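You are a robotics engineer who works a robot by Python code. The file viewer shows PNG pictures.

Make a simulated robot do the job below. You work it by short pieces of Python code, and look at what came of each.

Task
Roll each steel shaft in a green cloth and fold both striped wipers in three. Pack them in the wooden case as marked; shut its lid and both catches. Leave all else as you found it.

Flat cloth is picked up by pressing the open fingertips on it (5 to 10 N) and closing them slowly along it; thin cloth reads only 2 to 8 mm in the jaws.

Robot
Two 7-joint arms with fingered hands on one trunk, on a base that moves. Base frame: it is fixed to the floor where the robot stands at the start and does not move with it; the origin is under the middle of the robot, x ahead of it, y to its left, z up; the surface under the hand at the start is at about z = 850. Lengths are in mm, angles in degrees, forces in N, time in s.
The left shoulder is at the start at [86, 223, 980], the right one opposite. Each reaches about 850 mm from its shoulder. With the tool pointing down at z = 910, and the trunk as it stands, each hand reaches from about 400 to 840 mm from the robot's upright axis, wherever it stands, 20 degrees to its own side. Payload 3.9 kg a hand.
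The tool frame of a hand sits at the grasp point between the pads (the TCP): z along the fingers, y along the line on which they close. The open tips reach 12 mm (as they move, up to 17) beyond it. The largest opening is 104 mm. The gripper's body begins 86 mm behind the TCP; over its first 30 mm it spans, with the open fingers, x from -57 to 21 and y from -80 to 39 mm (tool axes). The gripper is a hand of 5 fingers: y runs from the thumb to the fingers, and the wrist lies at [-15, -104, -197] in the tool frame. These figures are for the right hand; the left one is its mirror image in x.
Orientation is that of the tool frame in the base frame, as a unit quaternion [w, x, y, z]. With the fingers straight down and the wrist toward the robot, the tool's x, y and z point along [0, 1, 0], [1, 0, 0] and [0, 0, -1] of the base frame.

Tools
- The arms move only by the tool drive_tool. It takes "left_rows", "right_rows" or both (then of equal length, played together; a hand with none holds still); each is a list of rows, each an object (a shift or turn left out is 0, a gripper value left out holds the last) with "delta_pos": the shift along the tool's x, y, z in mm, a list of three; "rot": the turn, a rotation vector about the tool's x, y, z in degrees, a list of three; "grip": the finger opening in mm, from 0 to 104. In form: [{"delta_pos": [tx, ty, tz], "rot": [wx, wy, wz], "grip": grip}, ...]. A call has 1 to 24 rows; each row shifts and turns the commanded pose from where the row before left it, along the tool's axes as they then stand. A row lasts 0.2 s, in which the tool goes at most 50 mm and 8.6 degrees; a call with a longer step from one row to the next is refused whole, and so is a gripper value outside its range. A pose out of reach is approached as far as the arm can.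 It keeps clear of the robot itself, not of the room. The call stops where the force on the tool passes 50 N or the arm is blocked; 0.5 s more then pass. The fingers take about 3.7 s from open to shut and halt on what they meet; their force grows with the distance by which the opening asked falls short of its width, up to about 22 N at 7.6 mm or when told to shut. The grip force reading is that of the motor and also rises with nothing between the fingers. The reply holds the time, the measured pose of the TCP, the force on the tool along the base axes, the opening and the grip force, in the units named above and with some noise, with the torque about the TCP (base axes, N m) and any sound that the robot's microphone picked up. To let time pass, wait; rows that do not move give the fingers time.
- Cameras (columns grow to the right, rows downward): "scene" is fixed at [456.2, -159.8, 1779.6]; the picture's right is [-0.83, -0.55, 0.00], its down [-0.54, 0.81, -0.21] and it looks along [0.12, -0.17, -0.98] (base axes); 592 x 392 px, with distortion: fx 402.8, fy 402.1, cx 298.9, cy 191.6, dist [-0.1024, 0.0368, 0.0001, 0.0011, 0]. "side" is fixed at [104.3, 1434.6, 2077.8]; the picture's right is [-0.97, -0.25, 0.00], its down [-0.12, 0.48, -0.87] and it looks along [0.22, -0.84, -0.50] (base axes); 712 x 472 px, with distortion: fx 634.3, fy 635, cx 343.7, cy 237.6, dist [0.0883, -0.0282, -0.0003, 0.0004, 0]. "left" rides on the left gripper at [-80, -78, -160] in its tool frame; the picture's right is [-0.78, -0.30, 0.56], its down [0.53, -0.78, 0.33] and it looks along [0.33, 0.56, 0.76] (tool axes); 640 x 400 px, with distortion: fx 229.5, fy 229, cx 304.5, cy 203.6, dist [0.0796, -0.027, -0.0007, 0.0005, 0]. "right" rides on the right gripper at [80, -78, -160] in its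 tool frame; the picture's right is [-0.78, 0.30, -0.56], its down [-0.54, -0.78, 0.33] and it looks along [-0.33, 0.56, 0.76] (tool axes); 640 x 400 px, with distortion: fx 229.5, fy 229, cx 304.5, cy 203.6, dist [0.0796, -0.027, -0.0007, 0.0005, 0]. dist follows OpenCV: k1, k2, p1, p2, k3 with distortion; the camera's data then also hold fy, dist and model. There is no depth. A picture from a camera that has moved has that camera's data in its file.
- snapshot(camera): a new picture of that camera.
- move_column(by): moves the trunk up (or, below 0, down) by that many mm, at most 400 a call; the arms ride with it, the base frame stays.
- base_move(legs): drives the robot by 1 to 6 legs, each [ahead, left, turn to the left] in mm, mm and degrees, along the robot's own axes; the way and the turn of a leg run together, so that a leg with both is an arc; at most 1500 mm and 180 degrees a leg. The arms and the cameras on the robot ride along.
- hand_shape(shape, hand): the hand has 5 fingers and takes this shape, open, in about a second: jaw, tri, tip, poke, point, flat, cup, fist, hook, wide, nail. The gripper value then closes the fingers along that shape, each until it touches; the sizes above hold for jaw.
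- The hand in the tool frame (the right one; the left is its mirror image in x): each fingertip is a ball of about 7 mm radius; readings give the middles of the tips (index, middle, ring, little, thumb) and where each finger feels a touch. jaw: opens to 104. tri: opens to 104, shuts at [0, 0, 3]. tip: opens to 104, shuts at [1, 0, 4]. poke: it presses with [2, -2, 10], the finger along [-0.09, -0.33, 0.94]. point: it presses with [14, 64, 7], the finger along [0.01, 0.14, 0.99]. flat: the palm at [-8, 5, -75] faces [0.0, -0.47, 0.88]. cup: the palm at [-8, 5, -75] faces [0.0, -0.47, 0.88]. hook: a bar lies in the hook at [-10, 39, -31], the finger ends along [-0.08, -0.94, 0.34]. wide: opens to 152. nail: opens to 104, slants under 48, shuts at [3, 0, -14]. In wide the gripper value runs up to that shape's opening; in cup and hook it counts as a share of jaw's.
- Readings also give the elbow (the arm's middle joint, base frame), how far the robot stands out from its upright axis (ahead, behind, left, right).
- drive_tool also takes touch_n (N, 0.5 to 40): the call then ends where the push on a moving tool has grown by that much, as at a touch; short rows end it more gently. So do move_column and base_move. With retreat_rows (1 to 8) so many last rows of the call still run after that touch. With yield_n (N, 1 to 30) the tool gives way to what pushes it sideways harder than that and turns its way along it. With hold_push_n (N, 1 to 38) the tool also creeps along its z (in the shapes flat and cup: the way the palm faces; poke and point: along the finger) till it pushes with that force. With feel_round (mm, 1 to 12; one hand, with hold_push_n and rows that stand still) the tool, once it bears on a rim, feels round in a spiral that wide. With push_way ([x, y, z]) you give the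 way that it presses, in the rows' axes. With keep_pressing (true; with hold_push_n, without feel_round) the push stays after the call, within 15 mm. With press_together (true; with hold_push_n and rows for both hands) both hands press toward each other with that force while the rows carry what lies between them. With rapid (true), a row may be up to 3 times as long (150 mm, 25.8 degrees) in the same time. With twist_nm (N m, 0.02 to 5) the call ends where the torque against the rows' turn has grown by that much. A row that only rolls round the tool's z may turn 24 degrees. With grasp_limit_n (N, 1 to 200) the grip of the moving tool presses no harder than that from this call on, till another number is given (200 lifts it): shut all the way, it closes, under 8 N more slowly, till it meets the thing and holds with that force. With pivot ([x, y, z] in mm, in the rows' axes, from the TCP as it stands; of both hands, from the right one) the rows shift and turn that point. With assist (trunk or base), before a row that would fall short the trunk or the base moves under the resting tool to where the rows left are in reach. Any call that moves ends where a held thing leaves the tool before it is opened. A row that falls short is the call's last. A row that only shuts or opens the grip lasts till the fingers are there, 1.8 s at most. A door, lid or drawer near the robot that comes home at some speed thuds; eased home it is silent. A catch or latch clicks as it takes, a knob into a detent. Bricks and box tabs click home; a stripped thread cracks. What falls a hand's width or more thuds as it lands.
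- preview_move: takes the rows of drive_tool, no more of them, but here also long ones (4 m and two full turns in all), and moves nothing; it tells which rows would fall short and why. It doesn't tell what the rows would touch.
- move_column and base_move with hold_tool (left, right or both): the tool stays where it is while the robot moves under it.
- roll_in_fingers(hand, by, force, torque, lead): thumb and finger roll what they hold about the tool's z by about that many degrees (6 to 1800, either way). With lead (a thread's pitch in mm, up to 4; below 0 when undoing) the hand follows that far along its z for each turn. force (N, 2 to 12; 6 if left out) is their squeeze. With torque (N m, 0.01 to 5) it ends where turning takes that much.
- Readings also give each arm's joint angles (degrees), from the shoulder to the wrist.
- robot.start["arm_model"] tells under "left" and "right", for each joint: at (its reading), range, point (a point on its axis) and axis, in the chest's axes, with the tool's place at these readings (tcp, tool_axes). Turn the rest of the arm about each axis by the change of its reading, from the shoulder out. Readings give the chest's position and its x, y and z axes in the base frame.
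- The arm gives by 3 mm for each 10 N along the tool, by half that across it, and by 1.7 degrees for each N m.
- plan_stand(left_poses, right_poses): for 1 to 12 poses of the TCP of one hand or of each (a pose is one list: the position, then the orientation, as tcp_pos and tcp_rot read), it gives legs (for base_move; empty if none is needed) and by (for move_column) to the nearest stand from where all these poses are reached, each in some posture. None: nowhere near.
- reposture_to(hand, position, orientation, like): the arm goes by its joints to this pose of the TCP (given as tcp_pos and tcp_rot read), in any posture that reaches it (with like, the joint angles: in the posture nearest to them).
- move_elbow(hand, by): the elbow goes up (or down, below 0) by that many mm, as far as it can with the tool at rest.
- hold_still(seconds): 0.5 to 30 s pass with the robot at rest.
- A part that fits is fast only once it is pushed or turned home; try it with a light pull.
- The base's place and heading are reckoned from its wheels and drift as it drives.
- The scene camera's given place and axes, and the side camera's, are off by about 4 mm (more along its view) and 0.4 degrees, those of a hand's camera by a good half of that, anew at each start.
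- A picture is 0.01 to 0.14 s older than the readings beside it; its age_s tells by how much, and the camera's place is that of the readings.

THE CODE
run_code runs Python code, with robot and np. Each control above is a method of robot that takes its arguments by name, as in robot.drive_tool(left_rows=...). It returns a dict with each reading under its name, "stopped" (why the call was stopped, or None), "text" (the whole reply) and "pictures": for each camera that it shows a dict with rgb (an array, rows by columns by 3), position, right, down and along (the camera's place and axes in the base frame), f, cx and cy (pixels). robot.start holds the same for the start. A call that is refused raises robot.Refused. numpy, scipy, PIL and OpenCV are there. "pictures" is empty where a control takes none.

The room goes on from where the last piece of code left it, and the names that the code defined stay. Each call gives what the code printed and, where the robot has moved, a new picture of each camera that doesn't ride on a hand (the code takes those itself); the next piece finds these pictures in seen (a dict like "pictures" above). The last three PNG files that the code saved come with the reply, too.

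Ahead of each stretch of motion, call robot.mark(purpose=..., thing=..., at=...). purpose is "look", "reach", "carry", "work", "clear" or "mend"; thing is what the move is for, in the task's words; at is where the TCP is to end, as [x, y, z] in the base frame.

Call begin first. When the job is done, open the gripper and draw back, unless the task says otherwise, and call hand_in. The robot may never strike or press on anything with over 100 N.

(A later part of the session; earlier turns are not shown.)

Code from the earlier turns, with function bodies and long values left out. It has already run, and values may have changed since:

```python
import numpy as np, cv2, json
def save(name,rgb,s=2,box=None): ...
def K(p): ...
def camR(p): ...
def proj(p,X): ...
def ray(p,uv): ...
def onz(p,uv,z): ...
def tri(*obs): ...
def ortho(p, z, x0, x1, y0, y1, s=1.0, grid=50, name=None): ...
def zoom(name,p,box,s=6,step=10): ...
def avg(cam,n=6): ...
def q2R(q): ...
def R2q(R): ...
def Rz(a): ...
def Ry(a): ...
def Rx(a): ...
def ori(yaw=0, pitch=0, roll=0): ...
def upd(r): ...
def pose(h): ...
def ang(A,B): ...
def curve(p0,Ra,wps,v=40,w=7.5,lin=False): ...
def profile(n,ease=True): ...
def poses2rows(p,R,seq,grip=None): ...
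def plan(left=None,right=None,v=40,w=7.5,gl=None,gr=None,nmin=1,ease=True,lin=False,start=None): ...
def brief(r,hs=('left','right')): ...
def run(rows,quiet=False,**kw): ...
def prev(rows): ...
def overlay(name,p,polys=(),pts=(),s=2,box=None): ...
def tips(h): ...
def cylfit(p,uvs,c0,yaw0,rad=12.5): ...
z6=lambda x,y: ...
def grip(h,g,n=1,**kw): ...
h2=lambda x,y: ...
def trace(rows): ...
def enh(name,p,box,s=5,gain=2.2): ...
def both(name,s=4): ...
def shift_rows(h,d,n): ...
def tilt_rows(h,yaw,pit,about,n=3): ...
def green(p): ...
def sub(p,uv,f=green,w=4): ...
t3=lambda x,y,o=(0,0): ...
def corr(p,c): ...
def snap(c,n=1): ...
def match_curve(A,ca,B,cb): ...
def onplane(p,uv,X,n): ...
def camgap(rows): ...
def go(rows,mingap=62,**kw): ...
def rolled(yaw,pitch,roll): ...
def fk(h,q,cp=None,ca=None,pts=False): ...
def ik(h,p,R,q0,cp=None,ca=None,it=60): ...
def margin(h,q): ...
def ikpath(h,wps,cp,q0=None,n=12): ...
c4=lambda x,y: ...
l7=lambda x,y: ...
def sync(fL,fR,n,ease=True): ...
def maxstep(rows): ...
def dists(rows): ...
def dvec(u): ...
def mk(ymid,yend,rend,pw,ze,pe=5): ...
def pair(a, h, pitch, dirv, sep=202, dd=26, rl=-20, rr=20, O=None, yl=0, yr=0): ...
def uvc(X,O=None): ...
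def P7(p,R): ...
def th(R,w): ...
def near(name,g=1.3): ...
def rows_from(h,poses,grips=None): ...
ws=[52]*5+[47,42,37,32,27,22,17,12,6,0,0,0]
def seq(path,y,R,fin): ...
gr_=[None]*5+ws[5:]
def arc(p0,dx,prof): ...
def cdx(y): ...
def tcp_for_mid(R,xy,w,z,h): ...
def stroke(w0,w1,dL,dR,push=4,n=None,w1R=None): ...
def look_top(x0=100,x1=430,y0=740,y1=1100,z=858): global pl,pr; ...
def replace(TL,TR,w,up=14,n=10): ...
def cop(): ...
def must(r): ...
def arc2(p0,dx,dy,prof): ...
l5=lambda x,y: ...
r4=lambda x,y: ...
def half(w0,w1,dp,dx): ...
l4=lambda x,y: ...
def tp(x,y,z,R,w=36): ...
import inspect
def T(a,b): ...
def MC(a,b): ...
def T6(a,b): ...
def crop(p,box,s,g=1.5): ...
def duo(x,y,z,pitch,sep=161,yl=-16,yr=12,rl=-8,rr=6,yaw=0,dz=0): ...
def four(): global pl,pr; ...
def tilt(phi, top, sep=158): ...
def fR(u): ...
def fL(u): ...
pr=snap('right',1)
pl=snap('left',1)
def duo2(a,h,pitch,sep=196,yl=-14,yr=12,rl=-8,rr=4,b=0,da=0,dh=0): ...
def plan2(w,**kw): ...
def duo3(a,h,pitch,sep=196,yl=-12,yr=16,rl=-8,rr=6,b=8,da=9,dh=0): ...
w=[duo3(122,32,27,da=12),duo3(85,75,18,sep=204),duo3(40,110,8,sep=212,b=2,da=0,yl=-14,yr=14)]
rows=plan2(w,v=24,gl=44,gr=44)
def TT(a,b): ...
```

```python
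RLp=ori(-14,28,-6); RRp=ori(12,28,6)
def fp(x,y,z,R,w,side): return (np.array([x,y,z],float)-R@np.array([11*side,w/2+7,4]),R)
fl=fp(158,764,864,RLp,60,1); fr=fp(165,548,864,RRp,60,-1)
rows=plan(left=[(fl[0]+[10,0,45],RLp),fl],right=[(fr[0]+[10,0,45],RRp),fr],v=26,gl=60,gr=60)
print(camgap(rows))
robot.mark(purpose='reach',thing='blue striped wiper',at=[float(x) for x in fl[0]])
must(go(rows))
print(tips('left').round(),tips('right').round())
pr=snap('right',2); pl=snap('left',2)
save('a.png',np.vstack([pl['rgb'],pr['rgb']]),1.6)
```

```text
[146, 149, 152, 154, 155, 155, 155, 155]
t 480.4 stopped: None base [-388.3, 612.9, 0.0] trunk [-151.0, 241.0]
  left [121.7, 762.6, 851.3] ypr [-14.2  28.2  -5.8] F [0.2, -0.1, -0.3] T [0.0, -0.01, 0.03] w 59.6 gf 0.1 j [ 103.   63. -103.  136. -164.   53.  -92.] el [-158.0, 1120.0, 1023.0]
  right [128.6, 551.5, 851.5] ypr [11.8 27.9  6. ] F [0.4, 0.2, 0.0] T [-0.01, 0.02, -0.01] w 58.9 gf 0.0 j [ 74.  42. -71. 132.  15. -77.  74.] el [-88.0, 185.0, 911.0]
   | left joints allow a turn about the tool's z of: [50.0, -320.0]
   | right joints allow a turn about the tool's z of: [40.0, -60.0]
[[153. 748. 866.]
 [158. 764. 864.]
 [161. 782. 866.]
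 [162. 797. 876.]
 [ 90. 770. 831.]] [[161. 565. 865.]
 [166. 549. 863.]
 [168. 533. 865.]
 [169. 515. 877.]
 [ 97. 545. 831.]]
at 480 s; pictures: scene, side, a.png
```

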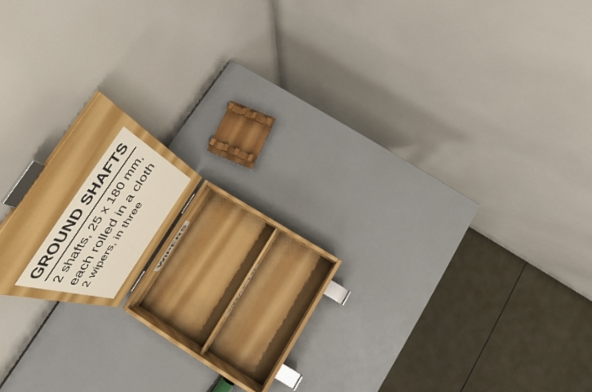

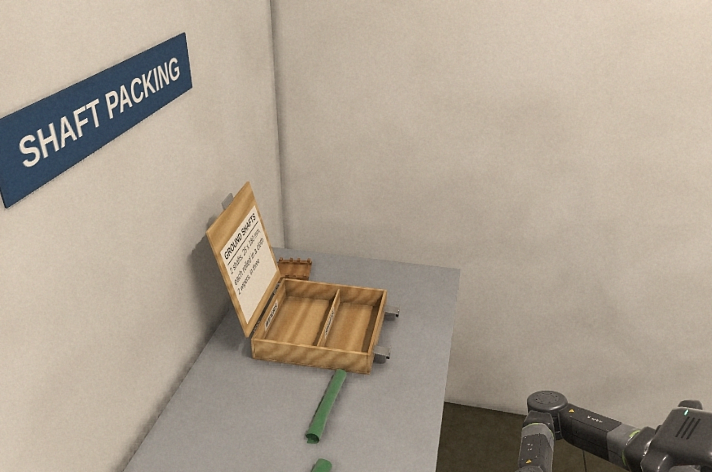

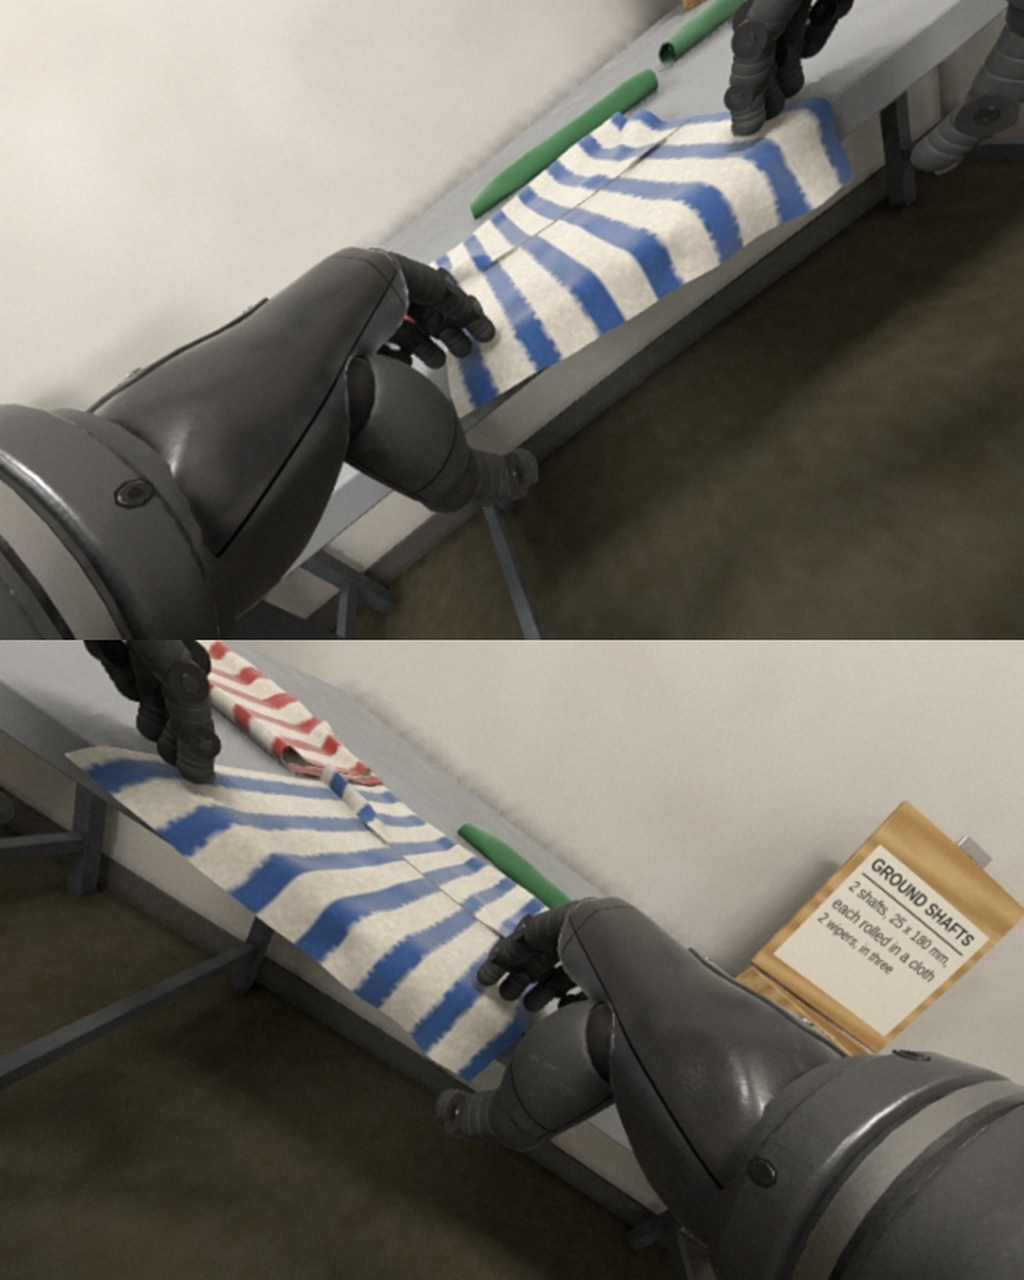

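```python
pL=pose('left')[0]; pR=pose('right')[0]
RLp=ori(-17,27,-6); RRp=ori(14,28,6)
r=go({'left_rows':shift_rows('left',[0,0,-3],2)+[{},{}],'right_rows':shift_rows('right',[0,0,-3],2)+[{},{}]},hold_push_n=2,push_way=[0,-0.47,0.88])
pL=pose('left')[0]; pR=pose('right')[0]
rows=plan(left=[(pL+[7,-23,0],RLp)],right=[(pR+[28,-23,0],RRp)],v=8,nmin=6)
robot.mark(purpose='work',thing='blue striped wiper',at=[float(x) for x in pR+[28,-23,0]])
r=go(rows,hold_push_n=2,push_way=[0,-0.47,0.88])
print(tips('left').round(),tips('right').round())
pr=snap('right',2); pl=snap('left',2)
save('a.png',np.vstack([pl['rgb'],pr['rgb']]),1.6)
```

```text
t 481.4 stopped: None base [-388.3, 612.9, 0.0] trunk [-151.0, 241.0]
  left [121.7, 762.2, 845.1] ypr [-14.2  28.2  -5.8] F [0.0, 0.2, 1.2] T [0.0, -0.02, 0.02] w 59.8 gf 0.1 j [ 102.   63. -103.  135. -165.   53.  -92.] el [-157.0, 1119.0, 1018.0]
  right [128.3, 551.6, 845.8] ypr [11.7 28.   6. ] F [0.2, 0.1, 1.5] T [-0.07, 0.01, -0.04] w 59.1 gf 0.1 j [ 74.  42. -71. 132.  14. -76.  74.] el [-90.0, 185.0, 907.0]
   | left_mean force: [-0.01, -0.03, 0.53]
   | right_mean force: [0.45, 0.44, 0.62]
   | left joints allow a turn about the tool's z of: [50.0, -320.0]
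   | right joints allow a turn about the tool's z of: [40.0, -60.0]
t 483.4 stopped: None base [-388.3, 612.9, 0.0] trunk [-151.0, 241.0]
  left [128.3, 739.4, 845.8] ypr [-17.2  27.   -5.9] F [0.3, 0.4, 2.4] T [-0.01, -0.09, 0.05] w 59.8 gf 0.0 j [ 102.   59. -101.  133. -161.   52.  -94.] el [-139.0, 1108.0, 1019.0]
  right [156.3, 529.0, 845.4] ypr [14.  28.4  6.3] F [-0.6, 0.4, 3.6] T [-0.02, -0.19, -0.02] w 60.5 gf 0.1 j [ 74.  47. -70. 127.  18. -65.  70.] el [-106.0, 164.0, 917.0]
   | left joints allow a turn about the tool's z of: [50.0, -320.0]
   | right joints allow a turn about the tool's z of: [60.0, -50.0]
[[160. 723. 860.]
 [165. 739. 857.]
 [169. 757. 860.]
 [171. 771. 870.]
 [ 97. 749. 826.]] [[188. 543. 860.]
 [193. 527. 859.]
 [196. 512. 860.]
 [198. 494. 871.]
 [126. 522. 825.]]
at 483 s; pictures: scene, side, a.png
```

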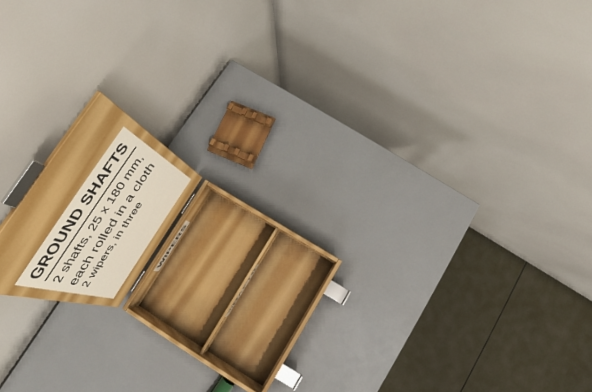

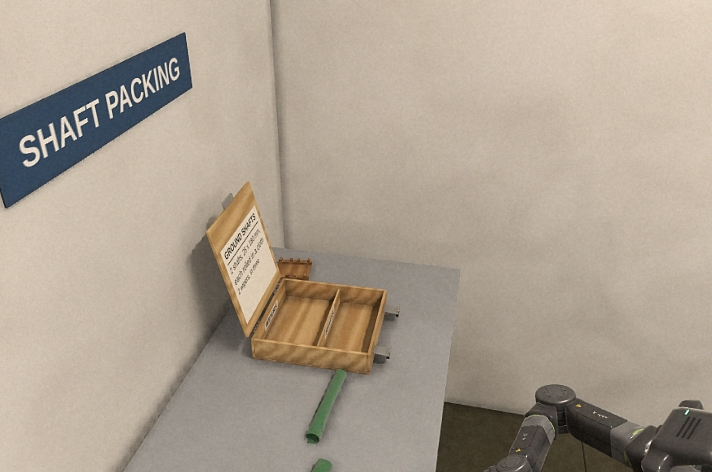

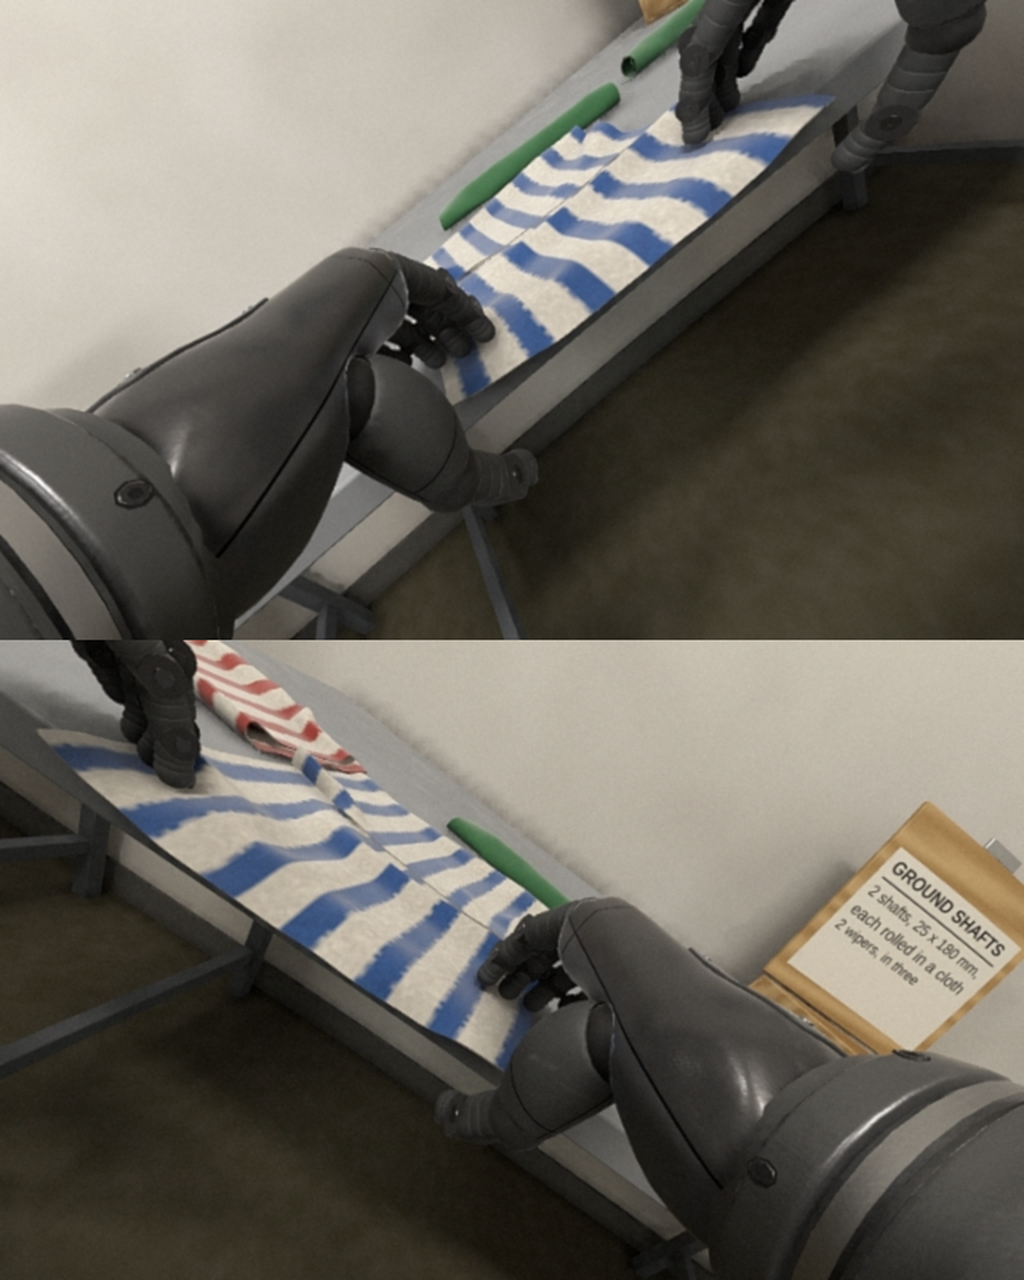

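```python
enh('a.png',pl,(270,45,540,265),5,1.1); enh('b.png',pr,(10,40,340,280),4,1.2)
print(pl['position'],pr['position'])
```

```text
[-27.99731193 723.2184219  957.70462244] [ -4.61549372 551.30240889 956.83090513]
at 483 s; pictures: a.png, b.png
```

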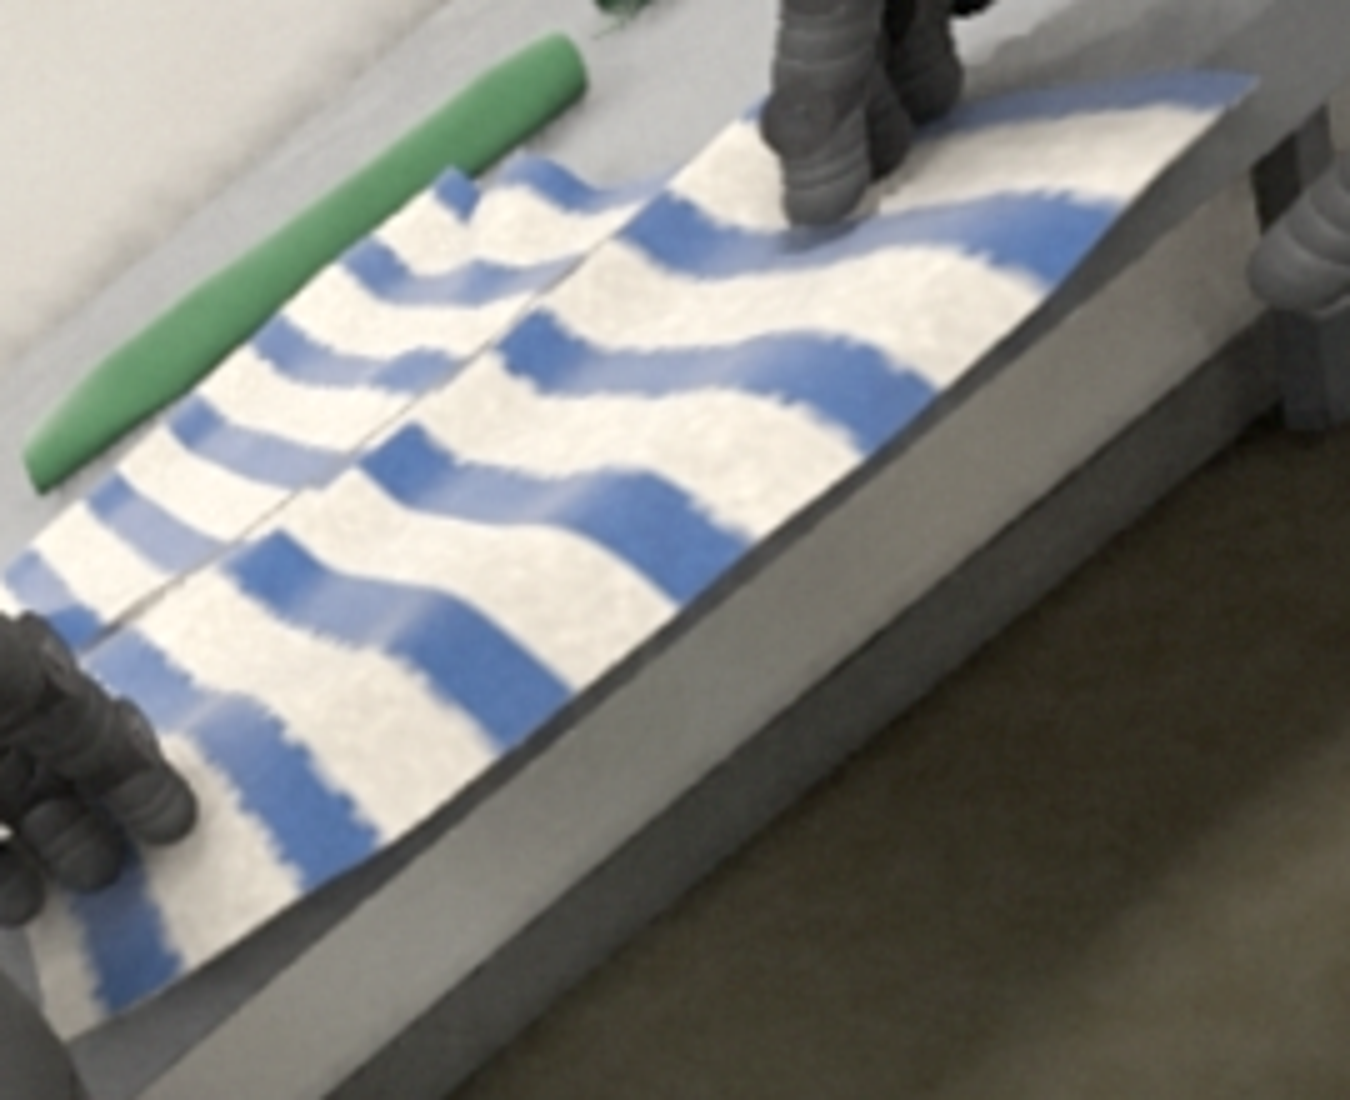

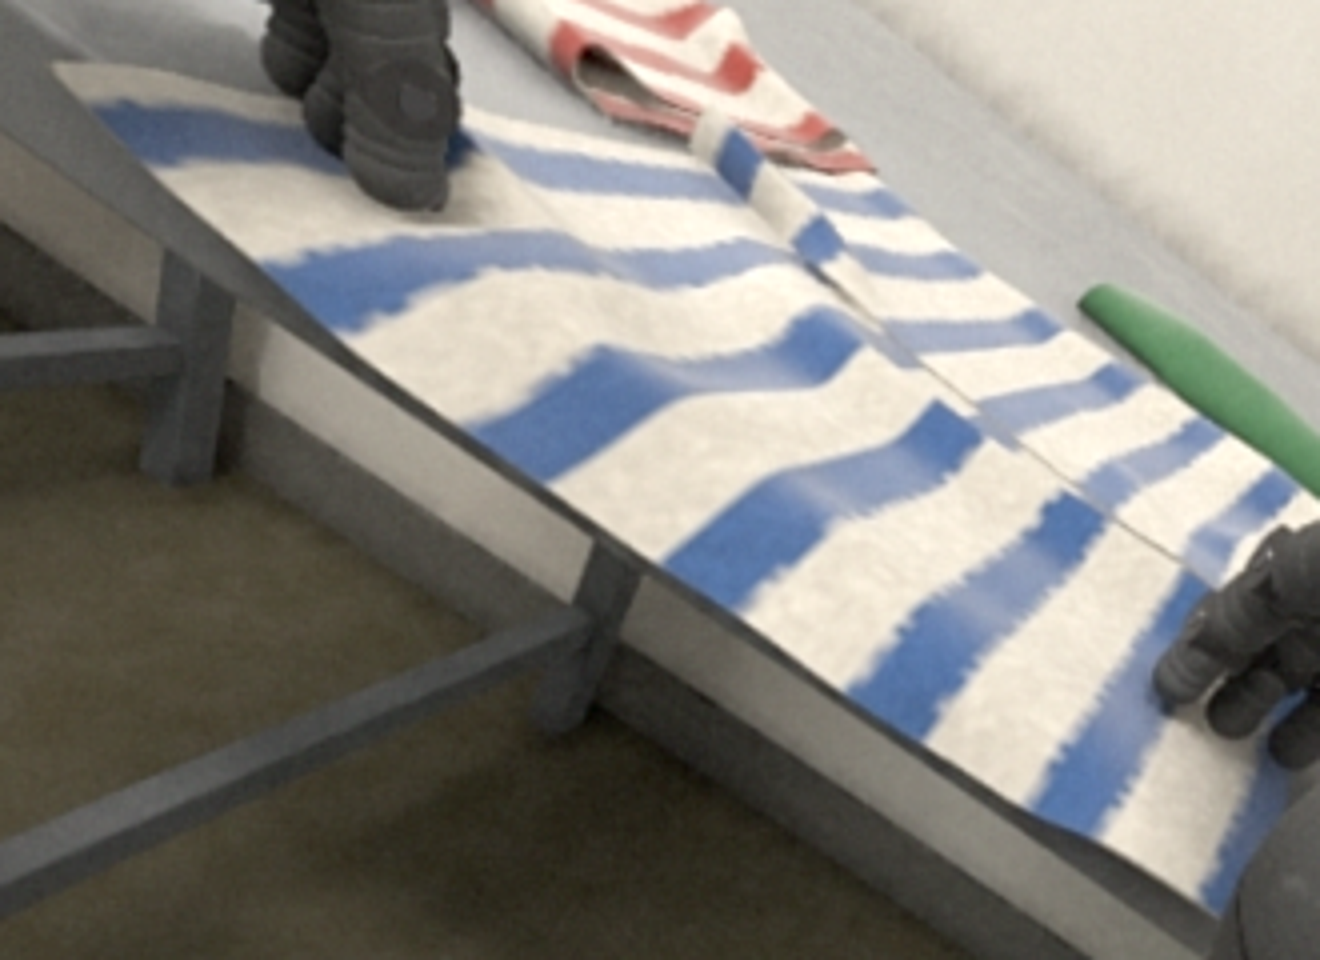

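```python
def TT(a,b): return tri((pl,(a[0]/5+270-.4,a[1]/5+45-.4)),(pr,(b[0]/4+10-.375,b[1]/4+40-.375)))
for n,a,b in [('Lc',(60,1045),(52,65)),('7b',(112,1017),(88,107)),('7a',(185,972),(148,168)),('6b',(303,895),(258,266)),('6a',(383,845),(338,337)),('5a',(578,692),(545,487)),('4a',(755,543),(742,617)),('3a',(945,390),(922,745)),('2b',(1048,295),(1030,812)),('2a',(1125,210),(1095,840)),('1',(1225,112),(1200,900))]: print(n,TT(a,b))
print('table edge', [onz(pr,(u/4+10,v/4+40),850).round(1) for u,v in [(0,0),(40,30),(80,55)]])
print([onz(pl,(u/5+270,v/5+45),850).round(1) for u,v in [(1240,50),(1300,5)]])
print('ruck',TT((278,530),(822,308)),TT((408,425),(935,400)))
```

```text
Lc (array([136.5, 762.9, 849.8]), array([0.3, 0.3]))
7b (array([135.2, 753.1, 848.3]), array([0.2, 0.2]))
7a (array([134.1, 738.6, 846.6]), array([0.1, 0.1]))
6b (array([133.2, 714.8, 844.4]), array([0.1, 0.1]))
6a (array([133.6, 698.7, 841.8]), array([0., 0.]))
5a (array([133.9, 656.5, 841.3]), array([0.1, 0.1]))
4a (array([136.9, 616.4, 840.7]), array([0.3, 0.3]))
3a (array([138.1, 575.3, 840.3]), array([0.3, 0.3]))
2b (array([140.6, 550.9, 840.8]), array([0.3, 0.3]))
2a (array([137.3, 537.8, 847. ]), array([0.4, 0.4]))
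1 (array([139.4, 514.6, 848.7]), array([0.6, 0.6]))
table edge [array([142.5, 783.7, 850. ]), array([142.6, 774.6, 850. ]), array([143.9, 767.6, 850. ])]
[array([147.6, 498.9, 850. ]), array([146.8, 487.2, 850. ])]
ruck (array([212.4, 666. , 869.9]), array([0.7, 0.7])) (array([209.7, 630.6, 870.3]), array([0.2, 0.2]))
at 483 s; pictures: none, as the robot has not moved
```

```python
robot.mark(purpose='reach',thing='blue striped wiper',at=[152,741,858])
r=must(go({'left_rows':shift_rows('left',[-9,0,0],3),'right_rows':shift_rows('right',[-7,0,0],3)},hold_push_n=2,push_way=[0,-0.47,0.88]))
RLp=ori(-19,30,-7); RRp=ori(14,30,6)
tl=tips('left')[4]; tr=tips('right')[4]
PL=[(tl[0],744,829,60),(105,742,828.5,56),(120,741,828,54),(130,741,828,54),(132,741,833,50),(133,741,839,46)]
PR=[(tr[0],524,829,60),(122,529,828.5,56),(128,533,828,54),(136,534,828,54),(138,534,833,50),(139,534,839,46)]
rows={'left_rows':rows_from('left',[tp(x,y,z,RLp,w) for x,y,z,w in PL],[w for *_,w in PL]),'right_rows':rows_from('right',[tp(x,y,z,RRp,w) for x,y,z,w in PR],[w for *_,w in PR])}
print(camgap(rows))
r=must(go(rows))
print(tips('left').round(),tips('right').round())
four()
```

```text
t 484.5 stopped: None base [-388.3, 612.9, 0.0] trunk [-151.0, 241.0]
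  left [119.5, 739.2, 846.0] ypr [-17.3  26.9  -6. ] F [0.0, 0.6, 2.3] T [-0.03, -0.11, 0.01] w 59.8 gf 0.0 j [ 102.   60. -101.  134. -162.   53.  -94.] el [-142.0, 1110.0, 1018.0]
  right [149.7, 528.4, 845.3] ypr [14.1 28.2  6. ] F [1.1, 0.1, 2.8] T [-0.01, -0.07, 0.03] w 60.5 gf 0.0 j [ 74.  47. -70. 129.  18. -66.  71.] el [-107.0, 163.0, 917.0]
   | left joints allow a turn about the tool's z of: [50.0, -320.0]
   | right joints allow a turn about the tool's z of: [100.0, -50.0]
[173, 165, 160, 159, 160, 161]
t 486.4 stopped: None base [-388.3, 612.9, 0.0] trunk [-151.0, 241.0]
  left [157.3, 732.9, 855.1] ypr [-18.9  29.8  -7. ] F [0.0, 0.0, -0.4] T [-0.02, -0.04, 0.01] w 44.9 gf 0.0 j [  91.   58.  -88.  127. -159.   47. -103.] el [-137.0, 1104.0, 988.0]
  right [164.6, 540.0, 855.4] ypr [14.1 30.   6. ] F [0.5, 0.6, 0.0] T [-0.06, 0.03, -0.05] w 45.3 gf 0.1 j [ 74.  44. -69. 126.  16. -66.  70.] el [-96.0, 175.0, 914.0]
   | left joints allow a turn about the tool's z of: [50.0, -360.0]
   | right joints allow a turn about the tool's z of: [60.0, -50.0]
[[181. 718. 867.]
 [189. 734. 867.]
 [192. 751. 866.]
 [194. 767. 876.]
 [135. 740. 838.]] [[190. 553. 868.]
 [195. 537. 866.]
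 [197. 520. 868.]
 [198. 503. 878.]
 [139. 534. 837.]]
at 487 s; pictures: scene, side, a.png
```

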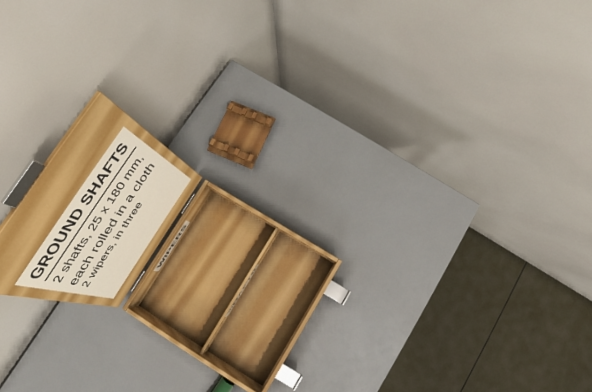

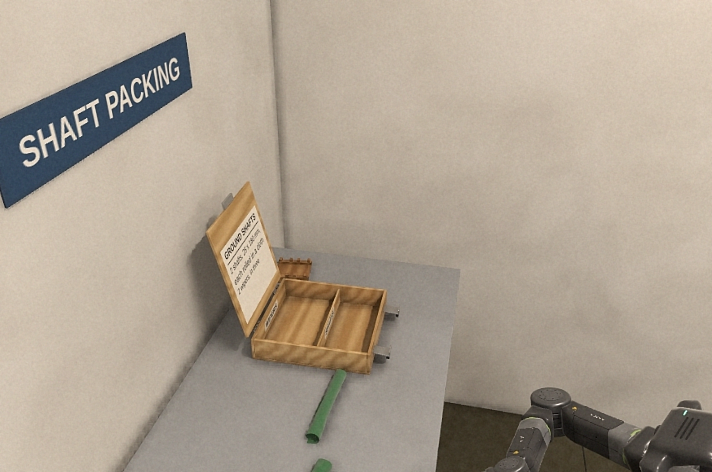

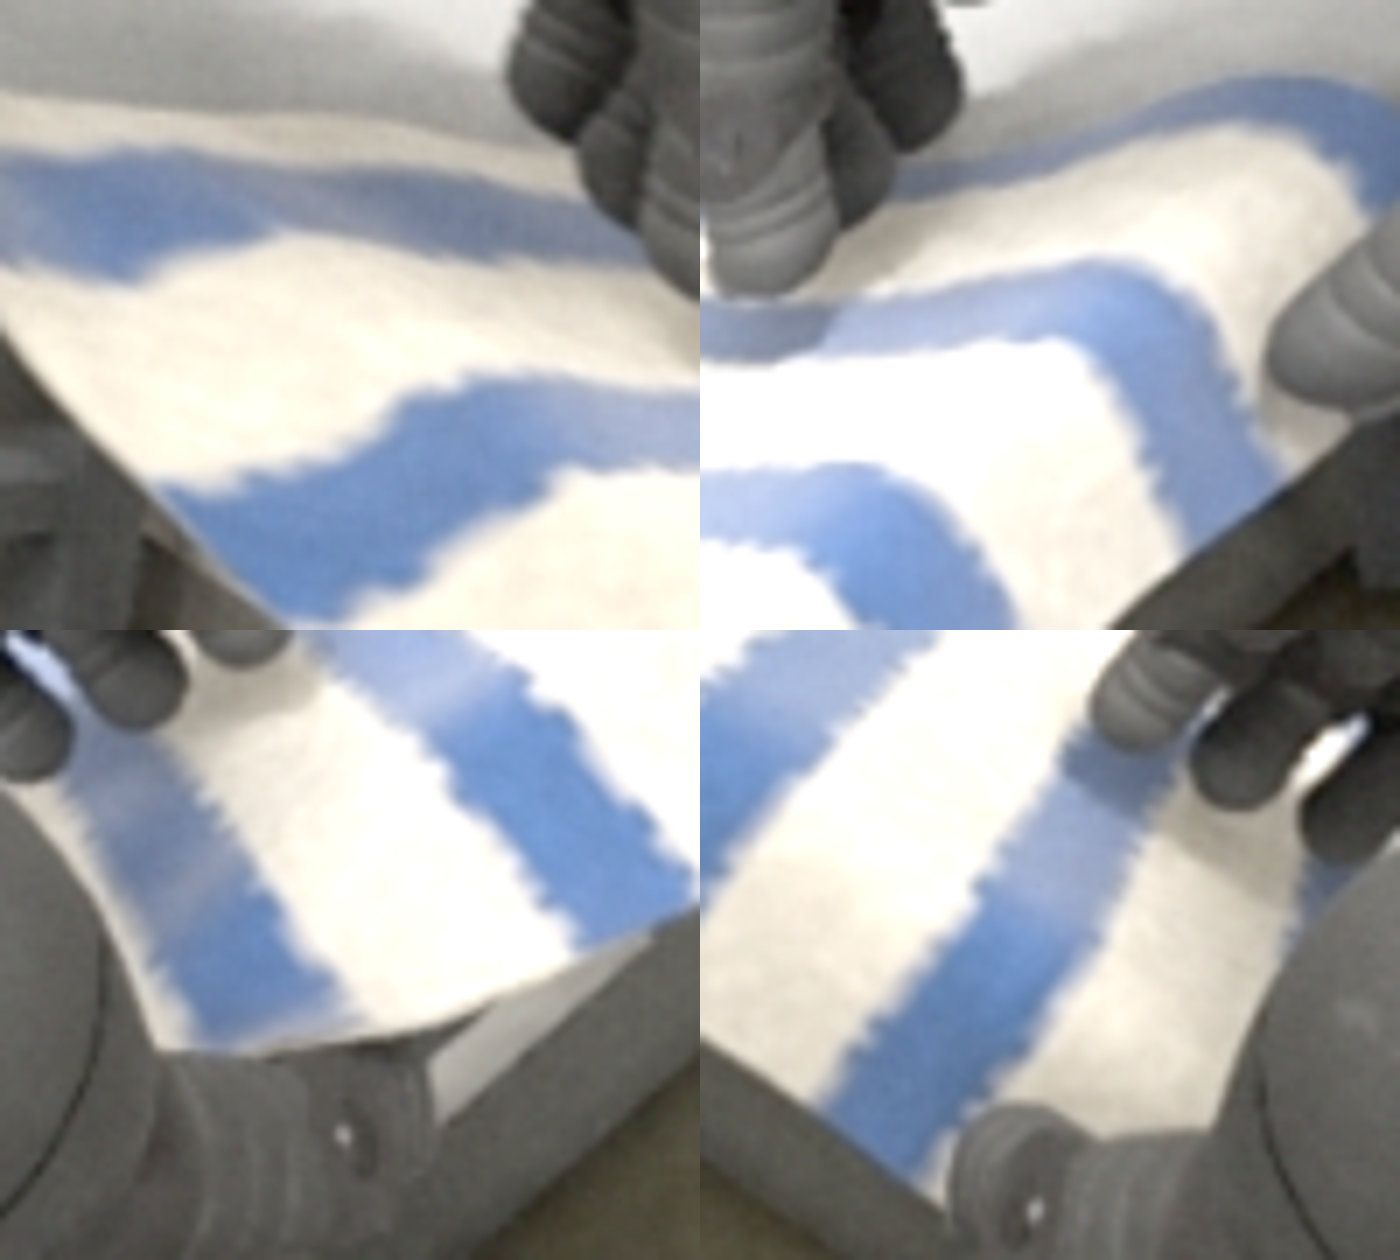

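```python
enh('a.png',pl,(400,20,640,200),6,1.2); enh('b.png',pr,(0,40,360,330),4,1.2)
print(pl['position'],pr['position'])
```

```text
[ -4.10726011 726.28447932 960.50319417] [3.49846763e-01 5.62600406e+02 9.62885746e+02]
at 487 s; pictures: a.png, b.png
```

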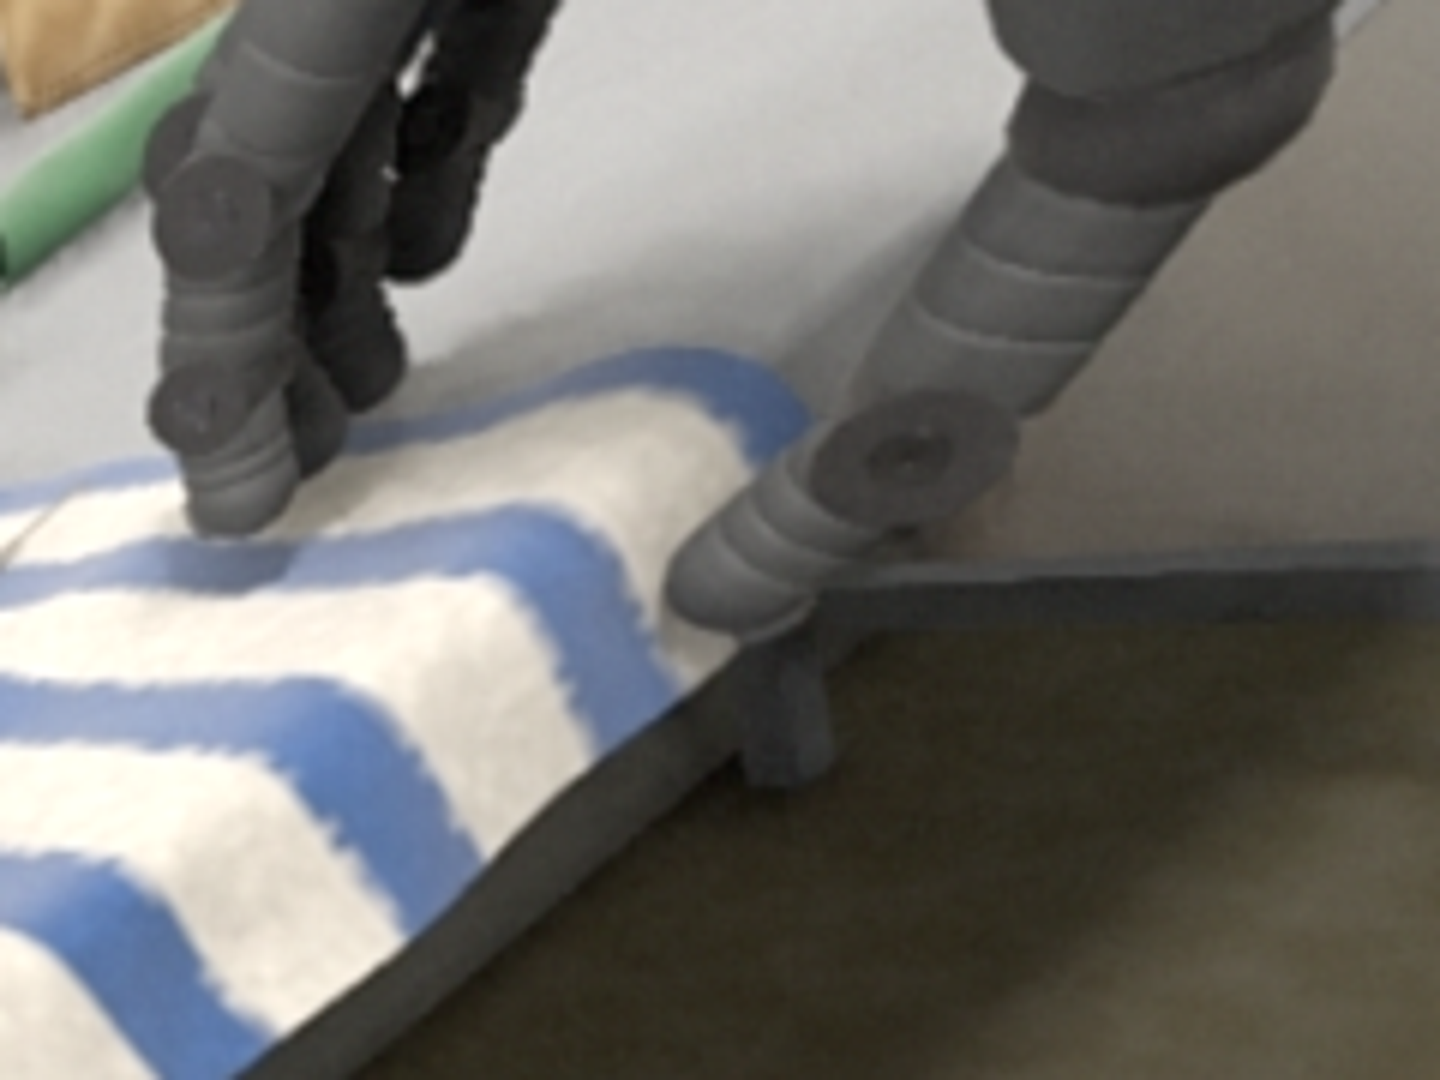

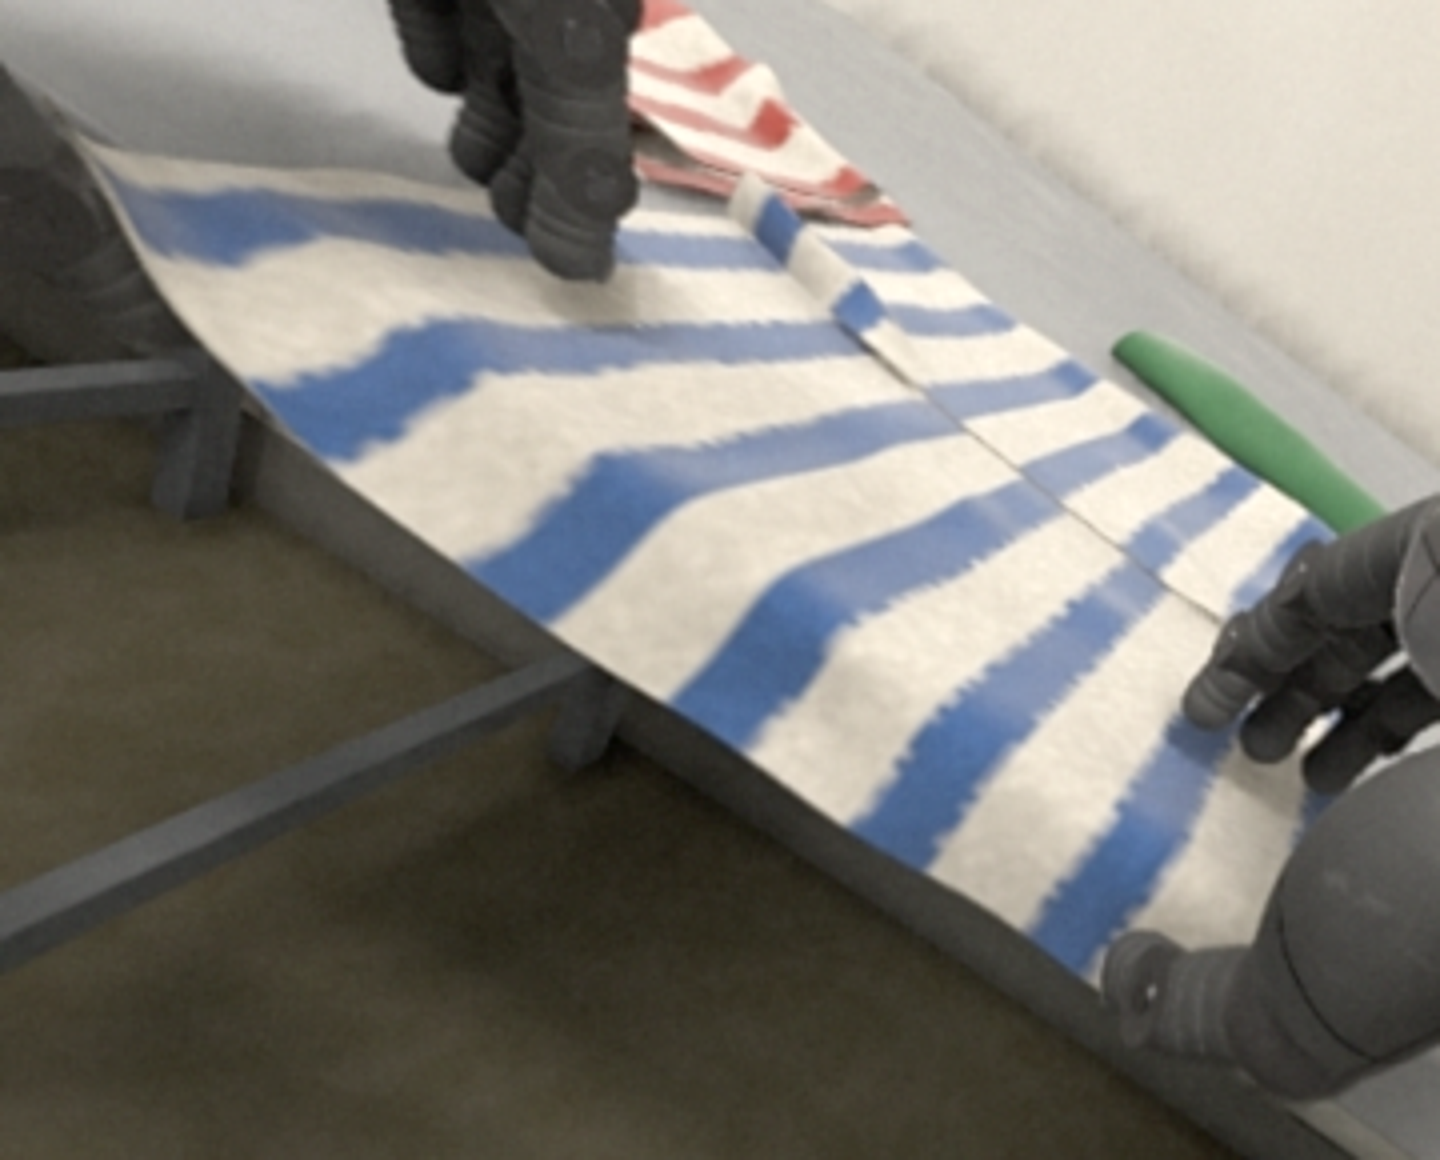

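```python
def TT(a,b): return tri((pl,(a[0]/6+400-.42,a[1]/6+20-.42)),(pr,(b[0]/4-.375,b[1]/4+40-.375)))
for n,a,b in [('4a',(278,1040),(745,752)),('3b',(405,942),(850,828)),('3a',(485,862),(925,872)),('2b',(598,757),(1030,935)),('2a',(682,695),(1085,978)),('2b crest',(510,578),(1112,812)),('2a crest',(560,515),(1190,835))]: print(n,TT(a,b))
def T2(a,b): return tri((pl,(a[0]/7+270-.43,(a[1]-630)/7+215-.43)),(pr,(b[0]/4-.375,b[1]/4+40-.375)))
for n,a,b in [('7b',(200,1048),(105,178)),('7a',(360,1030),(145,250)),('6b',(578,952),(248,385))]: print(n,T2(a,b))
print(tips('left')[4],tips('right')[4])
```

```text
4a (array([137.9, 619.4, 825. ]), array([0.5, 0.5]))
3b (array([140.3, 595.3, 822.4]), array([0.4, 0.4]))
3a (array([142.3, 578.4, 822.7]), array([0.2, 0.2]))
2b (array([145.9, 553.8, 821.8]), array([0.4, 0.4]))
2a (array([145.3, 539.4, 821.8]), array([0.4, 0.4]))
2b crest (array([150.6, 555.8, 853.2]), array([1.6, 1.6]))
2a crest (array([156.9, 540. , 853.8]), array([3.1, 3.1]))
7b (array([133.1, 751.6, 854.3]), array([1.6, 1.6]))
7a (array([128.3, 737.4, 849.3]), array([0., 0.]))
6b (array([127.2, 714.6, 839.9]), array([0.1, 0.1]))
[134.61378294 739.95655917 838.01051411] [138.61826199 534.25904205 837.46872309]
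at 487 s; pictures: none, as the robot has not moved
```

```python
PL=[(135,740,842,40),(135.5,740,846,34),(136,740,850,28),(137,740,853,22),(139,740,856,16),(141,740,857.5,10),(143,740,858.5,4),(143,740,858.5,0),(143,740,858.5,0),(143,740,858.5,0)]
RR42=ori(12,42,5)
rR=plan(right=[fp(176,536,868,ori(13,35,5),54,-1),fp(166,535,862,RR42,64,-1)],nmin=10,v=20)['right_rows']
for x,g in zip(rR,[52,58,64]+[64]*7): x['grip']=float(g)
rows={'left_rows':rows_from('left',[tp(x,y,z,RLp,w) for x,y,z,w in PL],[w for *_,w in PL]),'right_rows':rR}
print(camgap(rows))
robot.mark(purpose='reach',thing='blue striped wiper',at=[150,738,863])
r=must(go(rows,grasp_limit_n=10))
print(tips('left').round(),tips('right').round())
four(); enh('b.png',pl,(400,20,640,200),5,1.2)
```

```text
[161, 161, 162, 162, 164, 166, 170, 173, 175, 177]
t 489.3 stopped: None base [-388.3, 612.9, 0.0] trunk [-151.0, 241.0]
  left [148.9, 738.2, 864.5] ypr [-18.9  29.9  -7. ] F [0.1, -0.1, 0.0] T [-0.02, -0.03, 0.02] w 0.0 gf 9.8 j [  92.   60.  -88.  129. -158.   48. -104.] el [-145.0, 1110.0, 993.0]
  right [131.3, 539.3, 840.0] ypr [11.9 41.7  5. ] F [0.2, 0.6, -0.3] T [-0.02, -0.05, -0.09] w 64.2 gf 0.0 j [ 64.  45. -73. 134. -11. -69.  79.] el [-124.0, 170.0, 876.0]
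   | left joints allow a turn about the tool's z of: [50.0, -320.0]
   | right joints allow a turn about the tool's z of: [90.0, -90.0]
[[150. 730. 862.]
 [156. 747. 861.]
 [159. 764. 860.]
 [161. 781. 871.]
 [142. 740. 857.]] [[162. 552. 864.]
 [166. 535. 862.]
 [168. 519. 864.]
 [165. 503. 874.]
 [104. 534. 811.]]
at 490 s; pictures: scene, side, a.png, b.png
```

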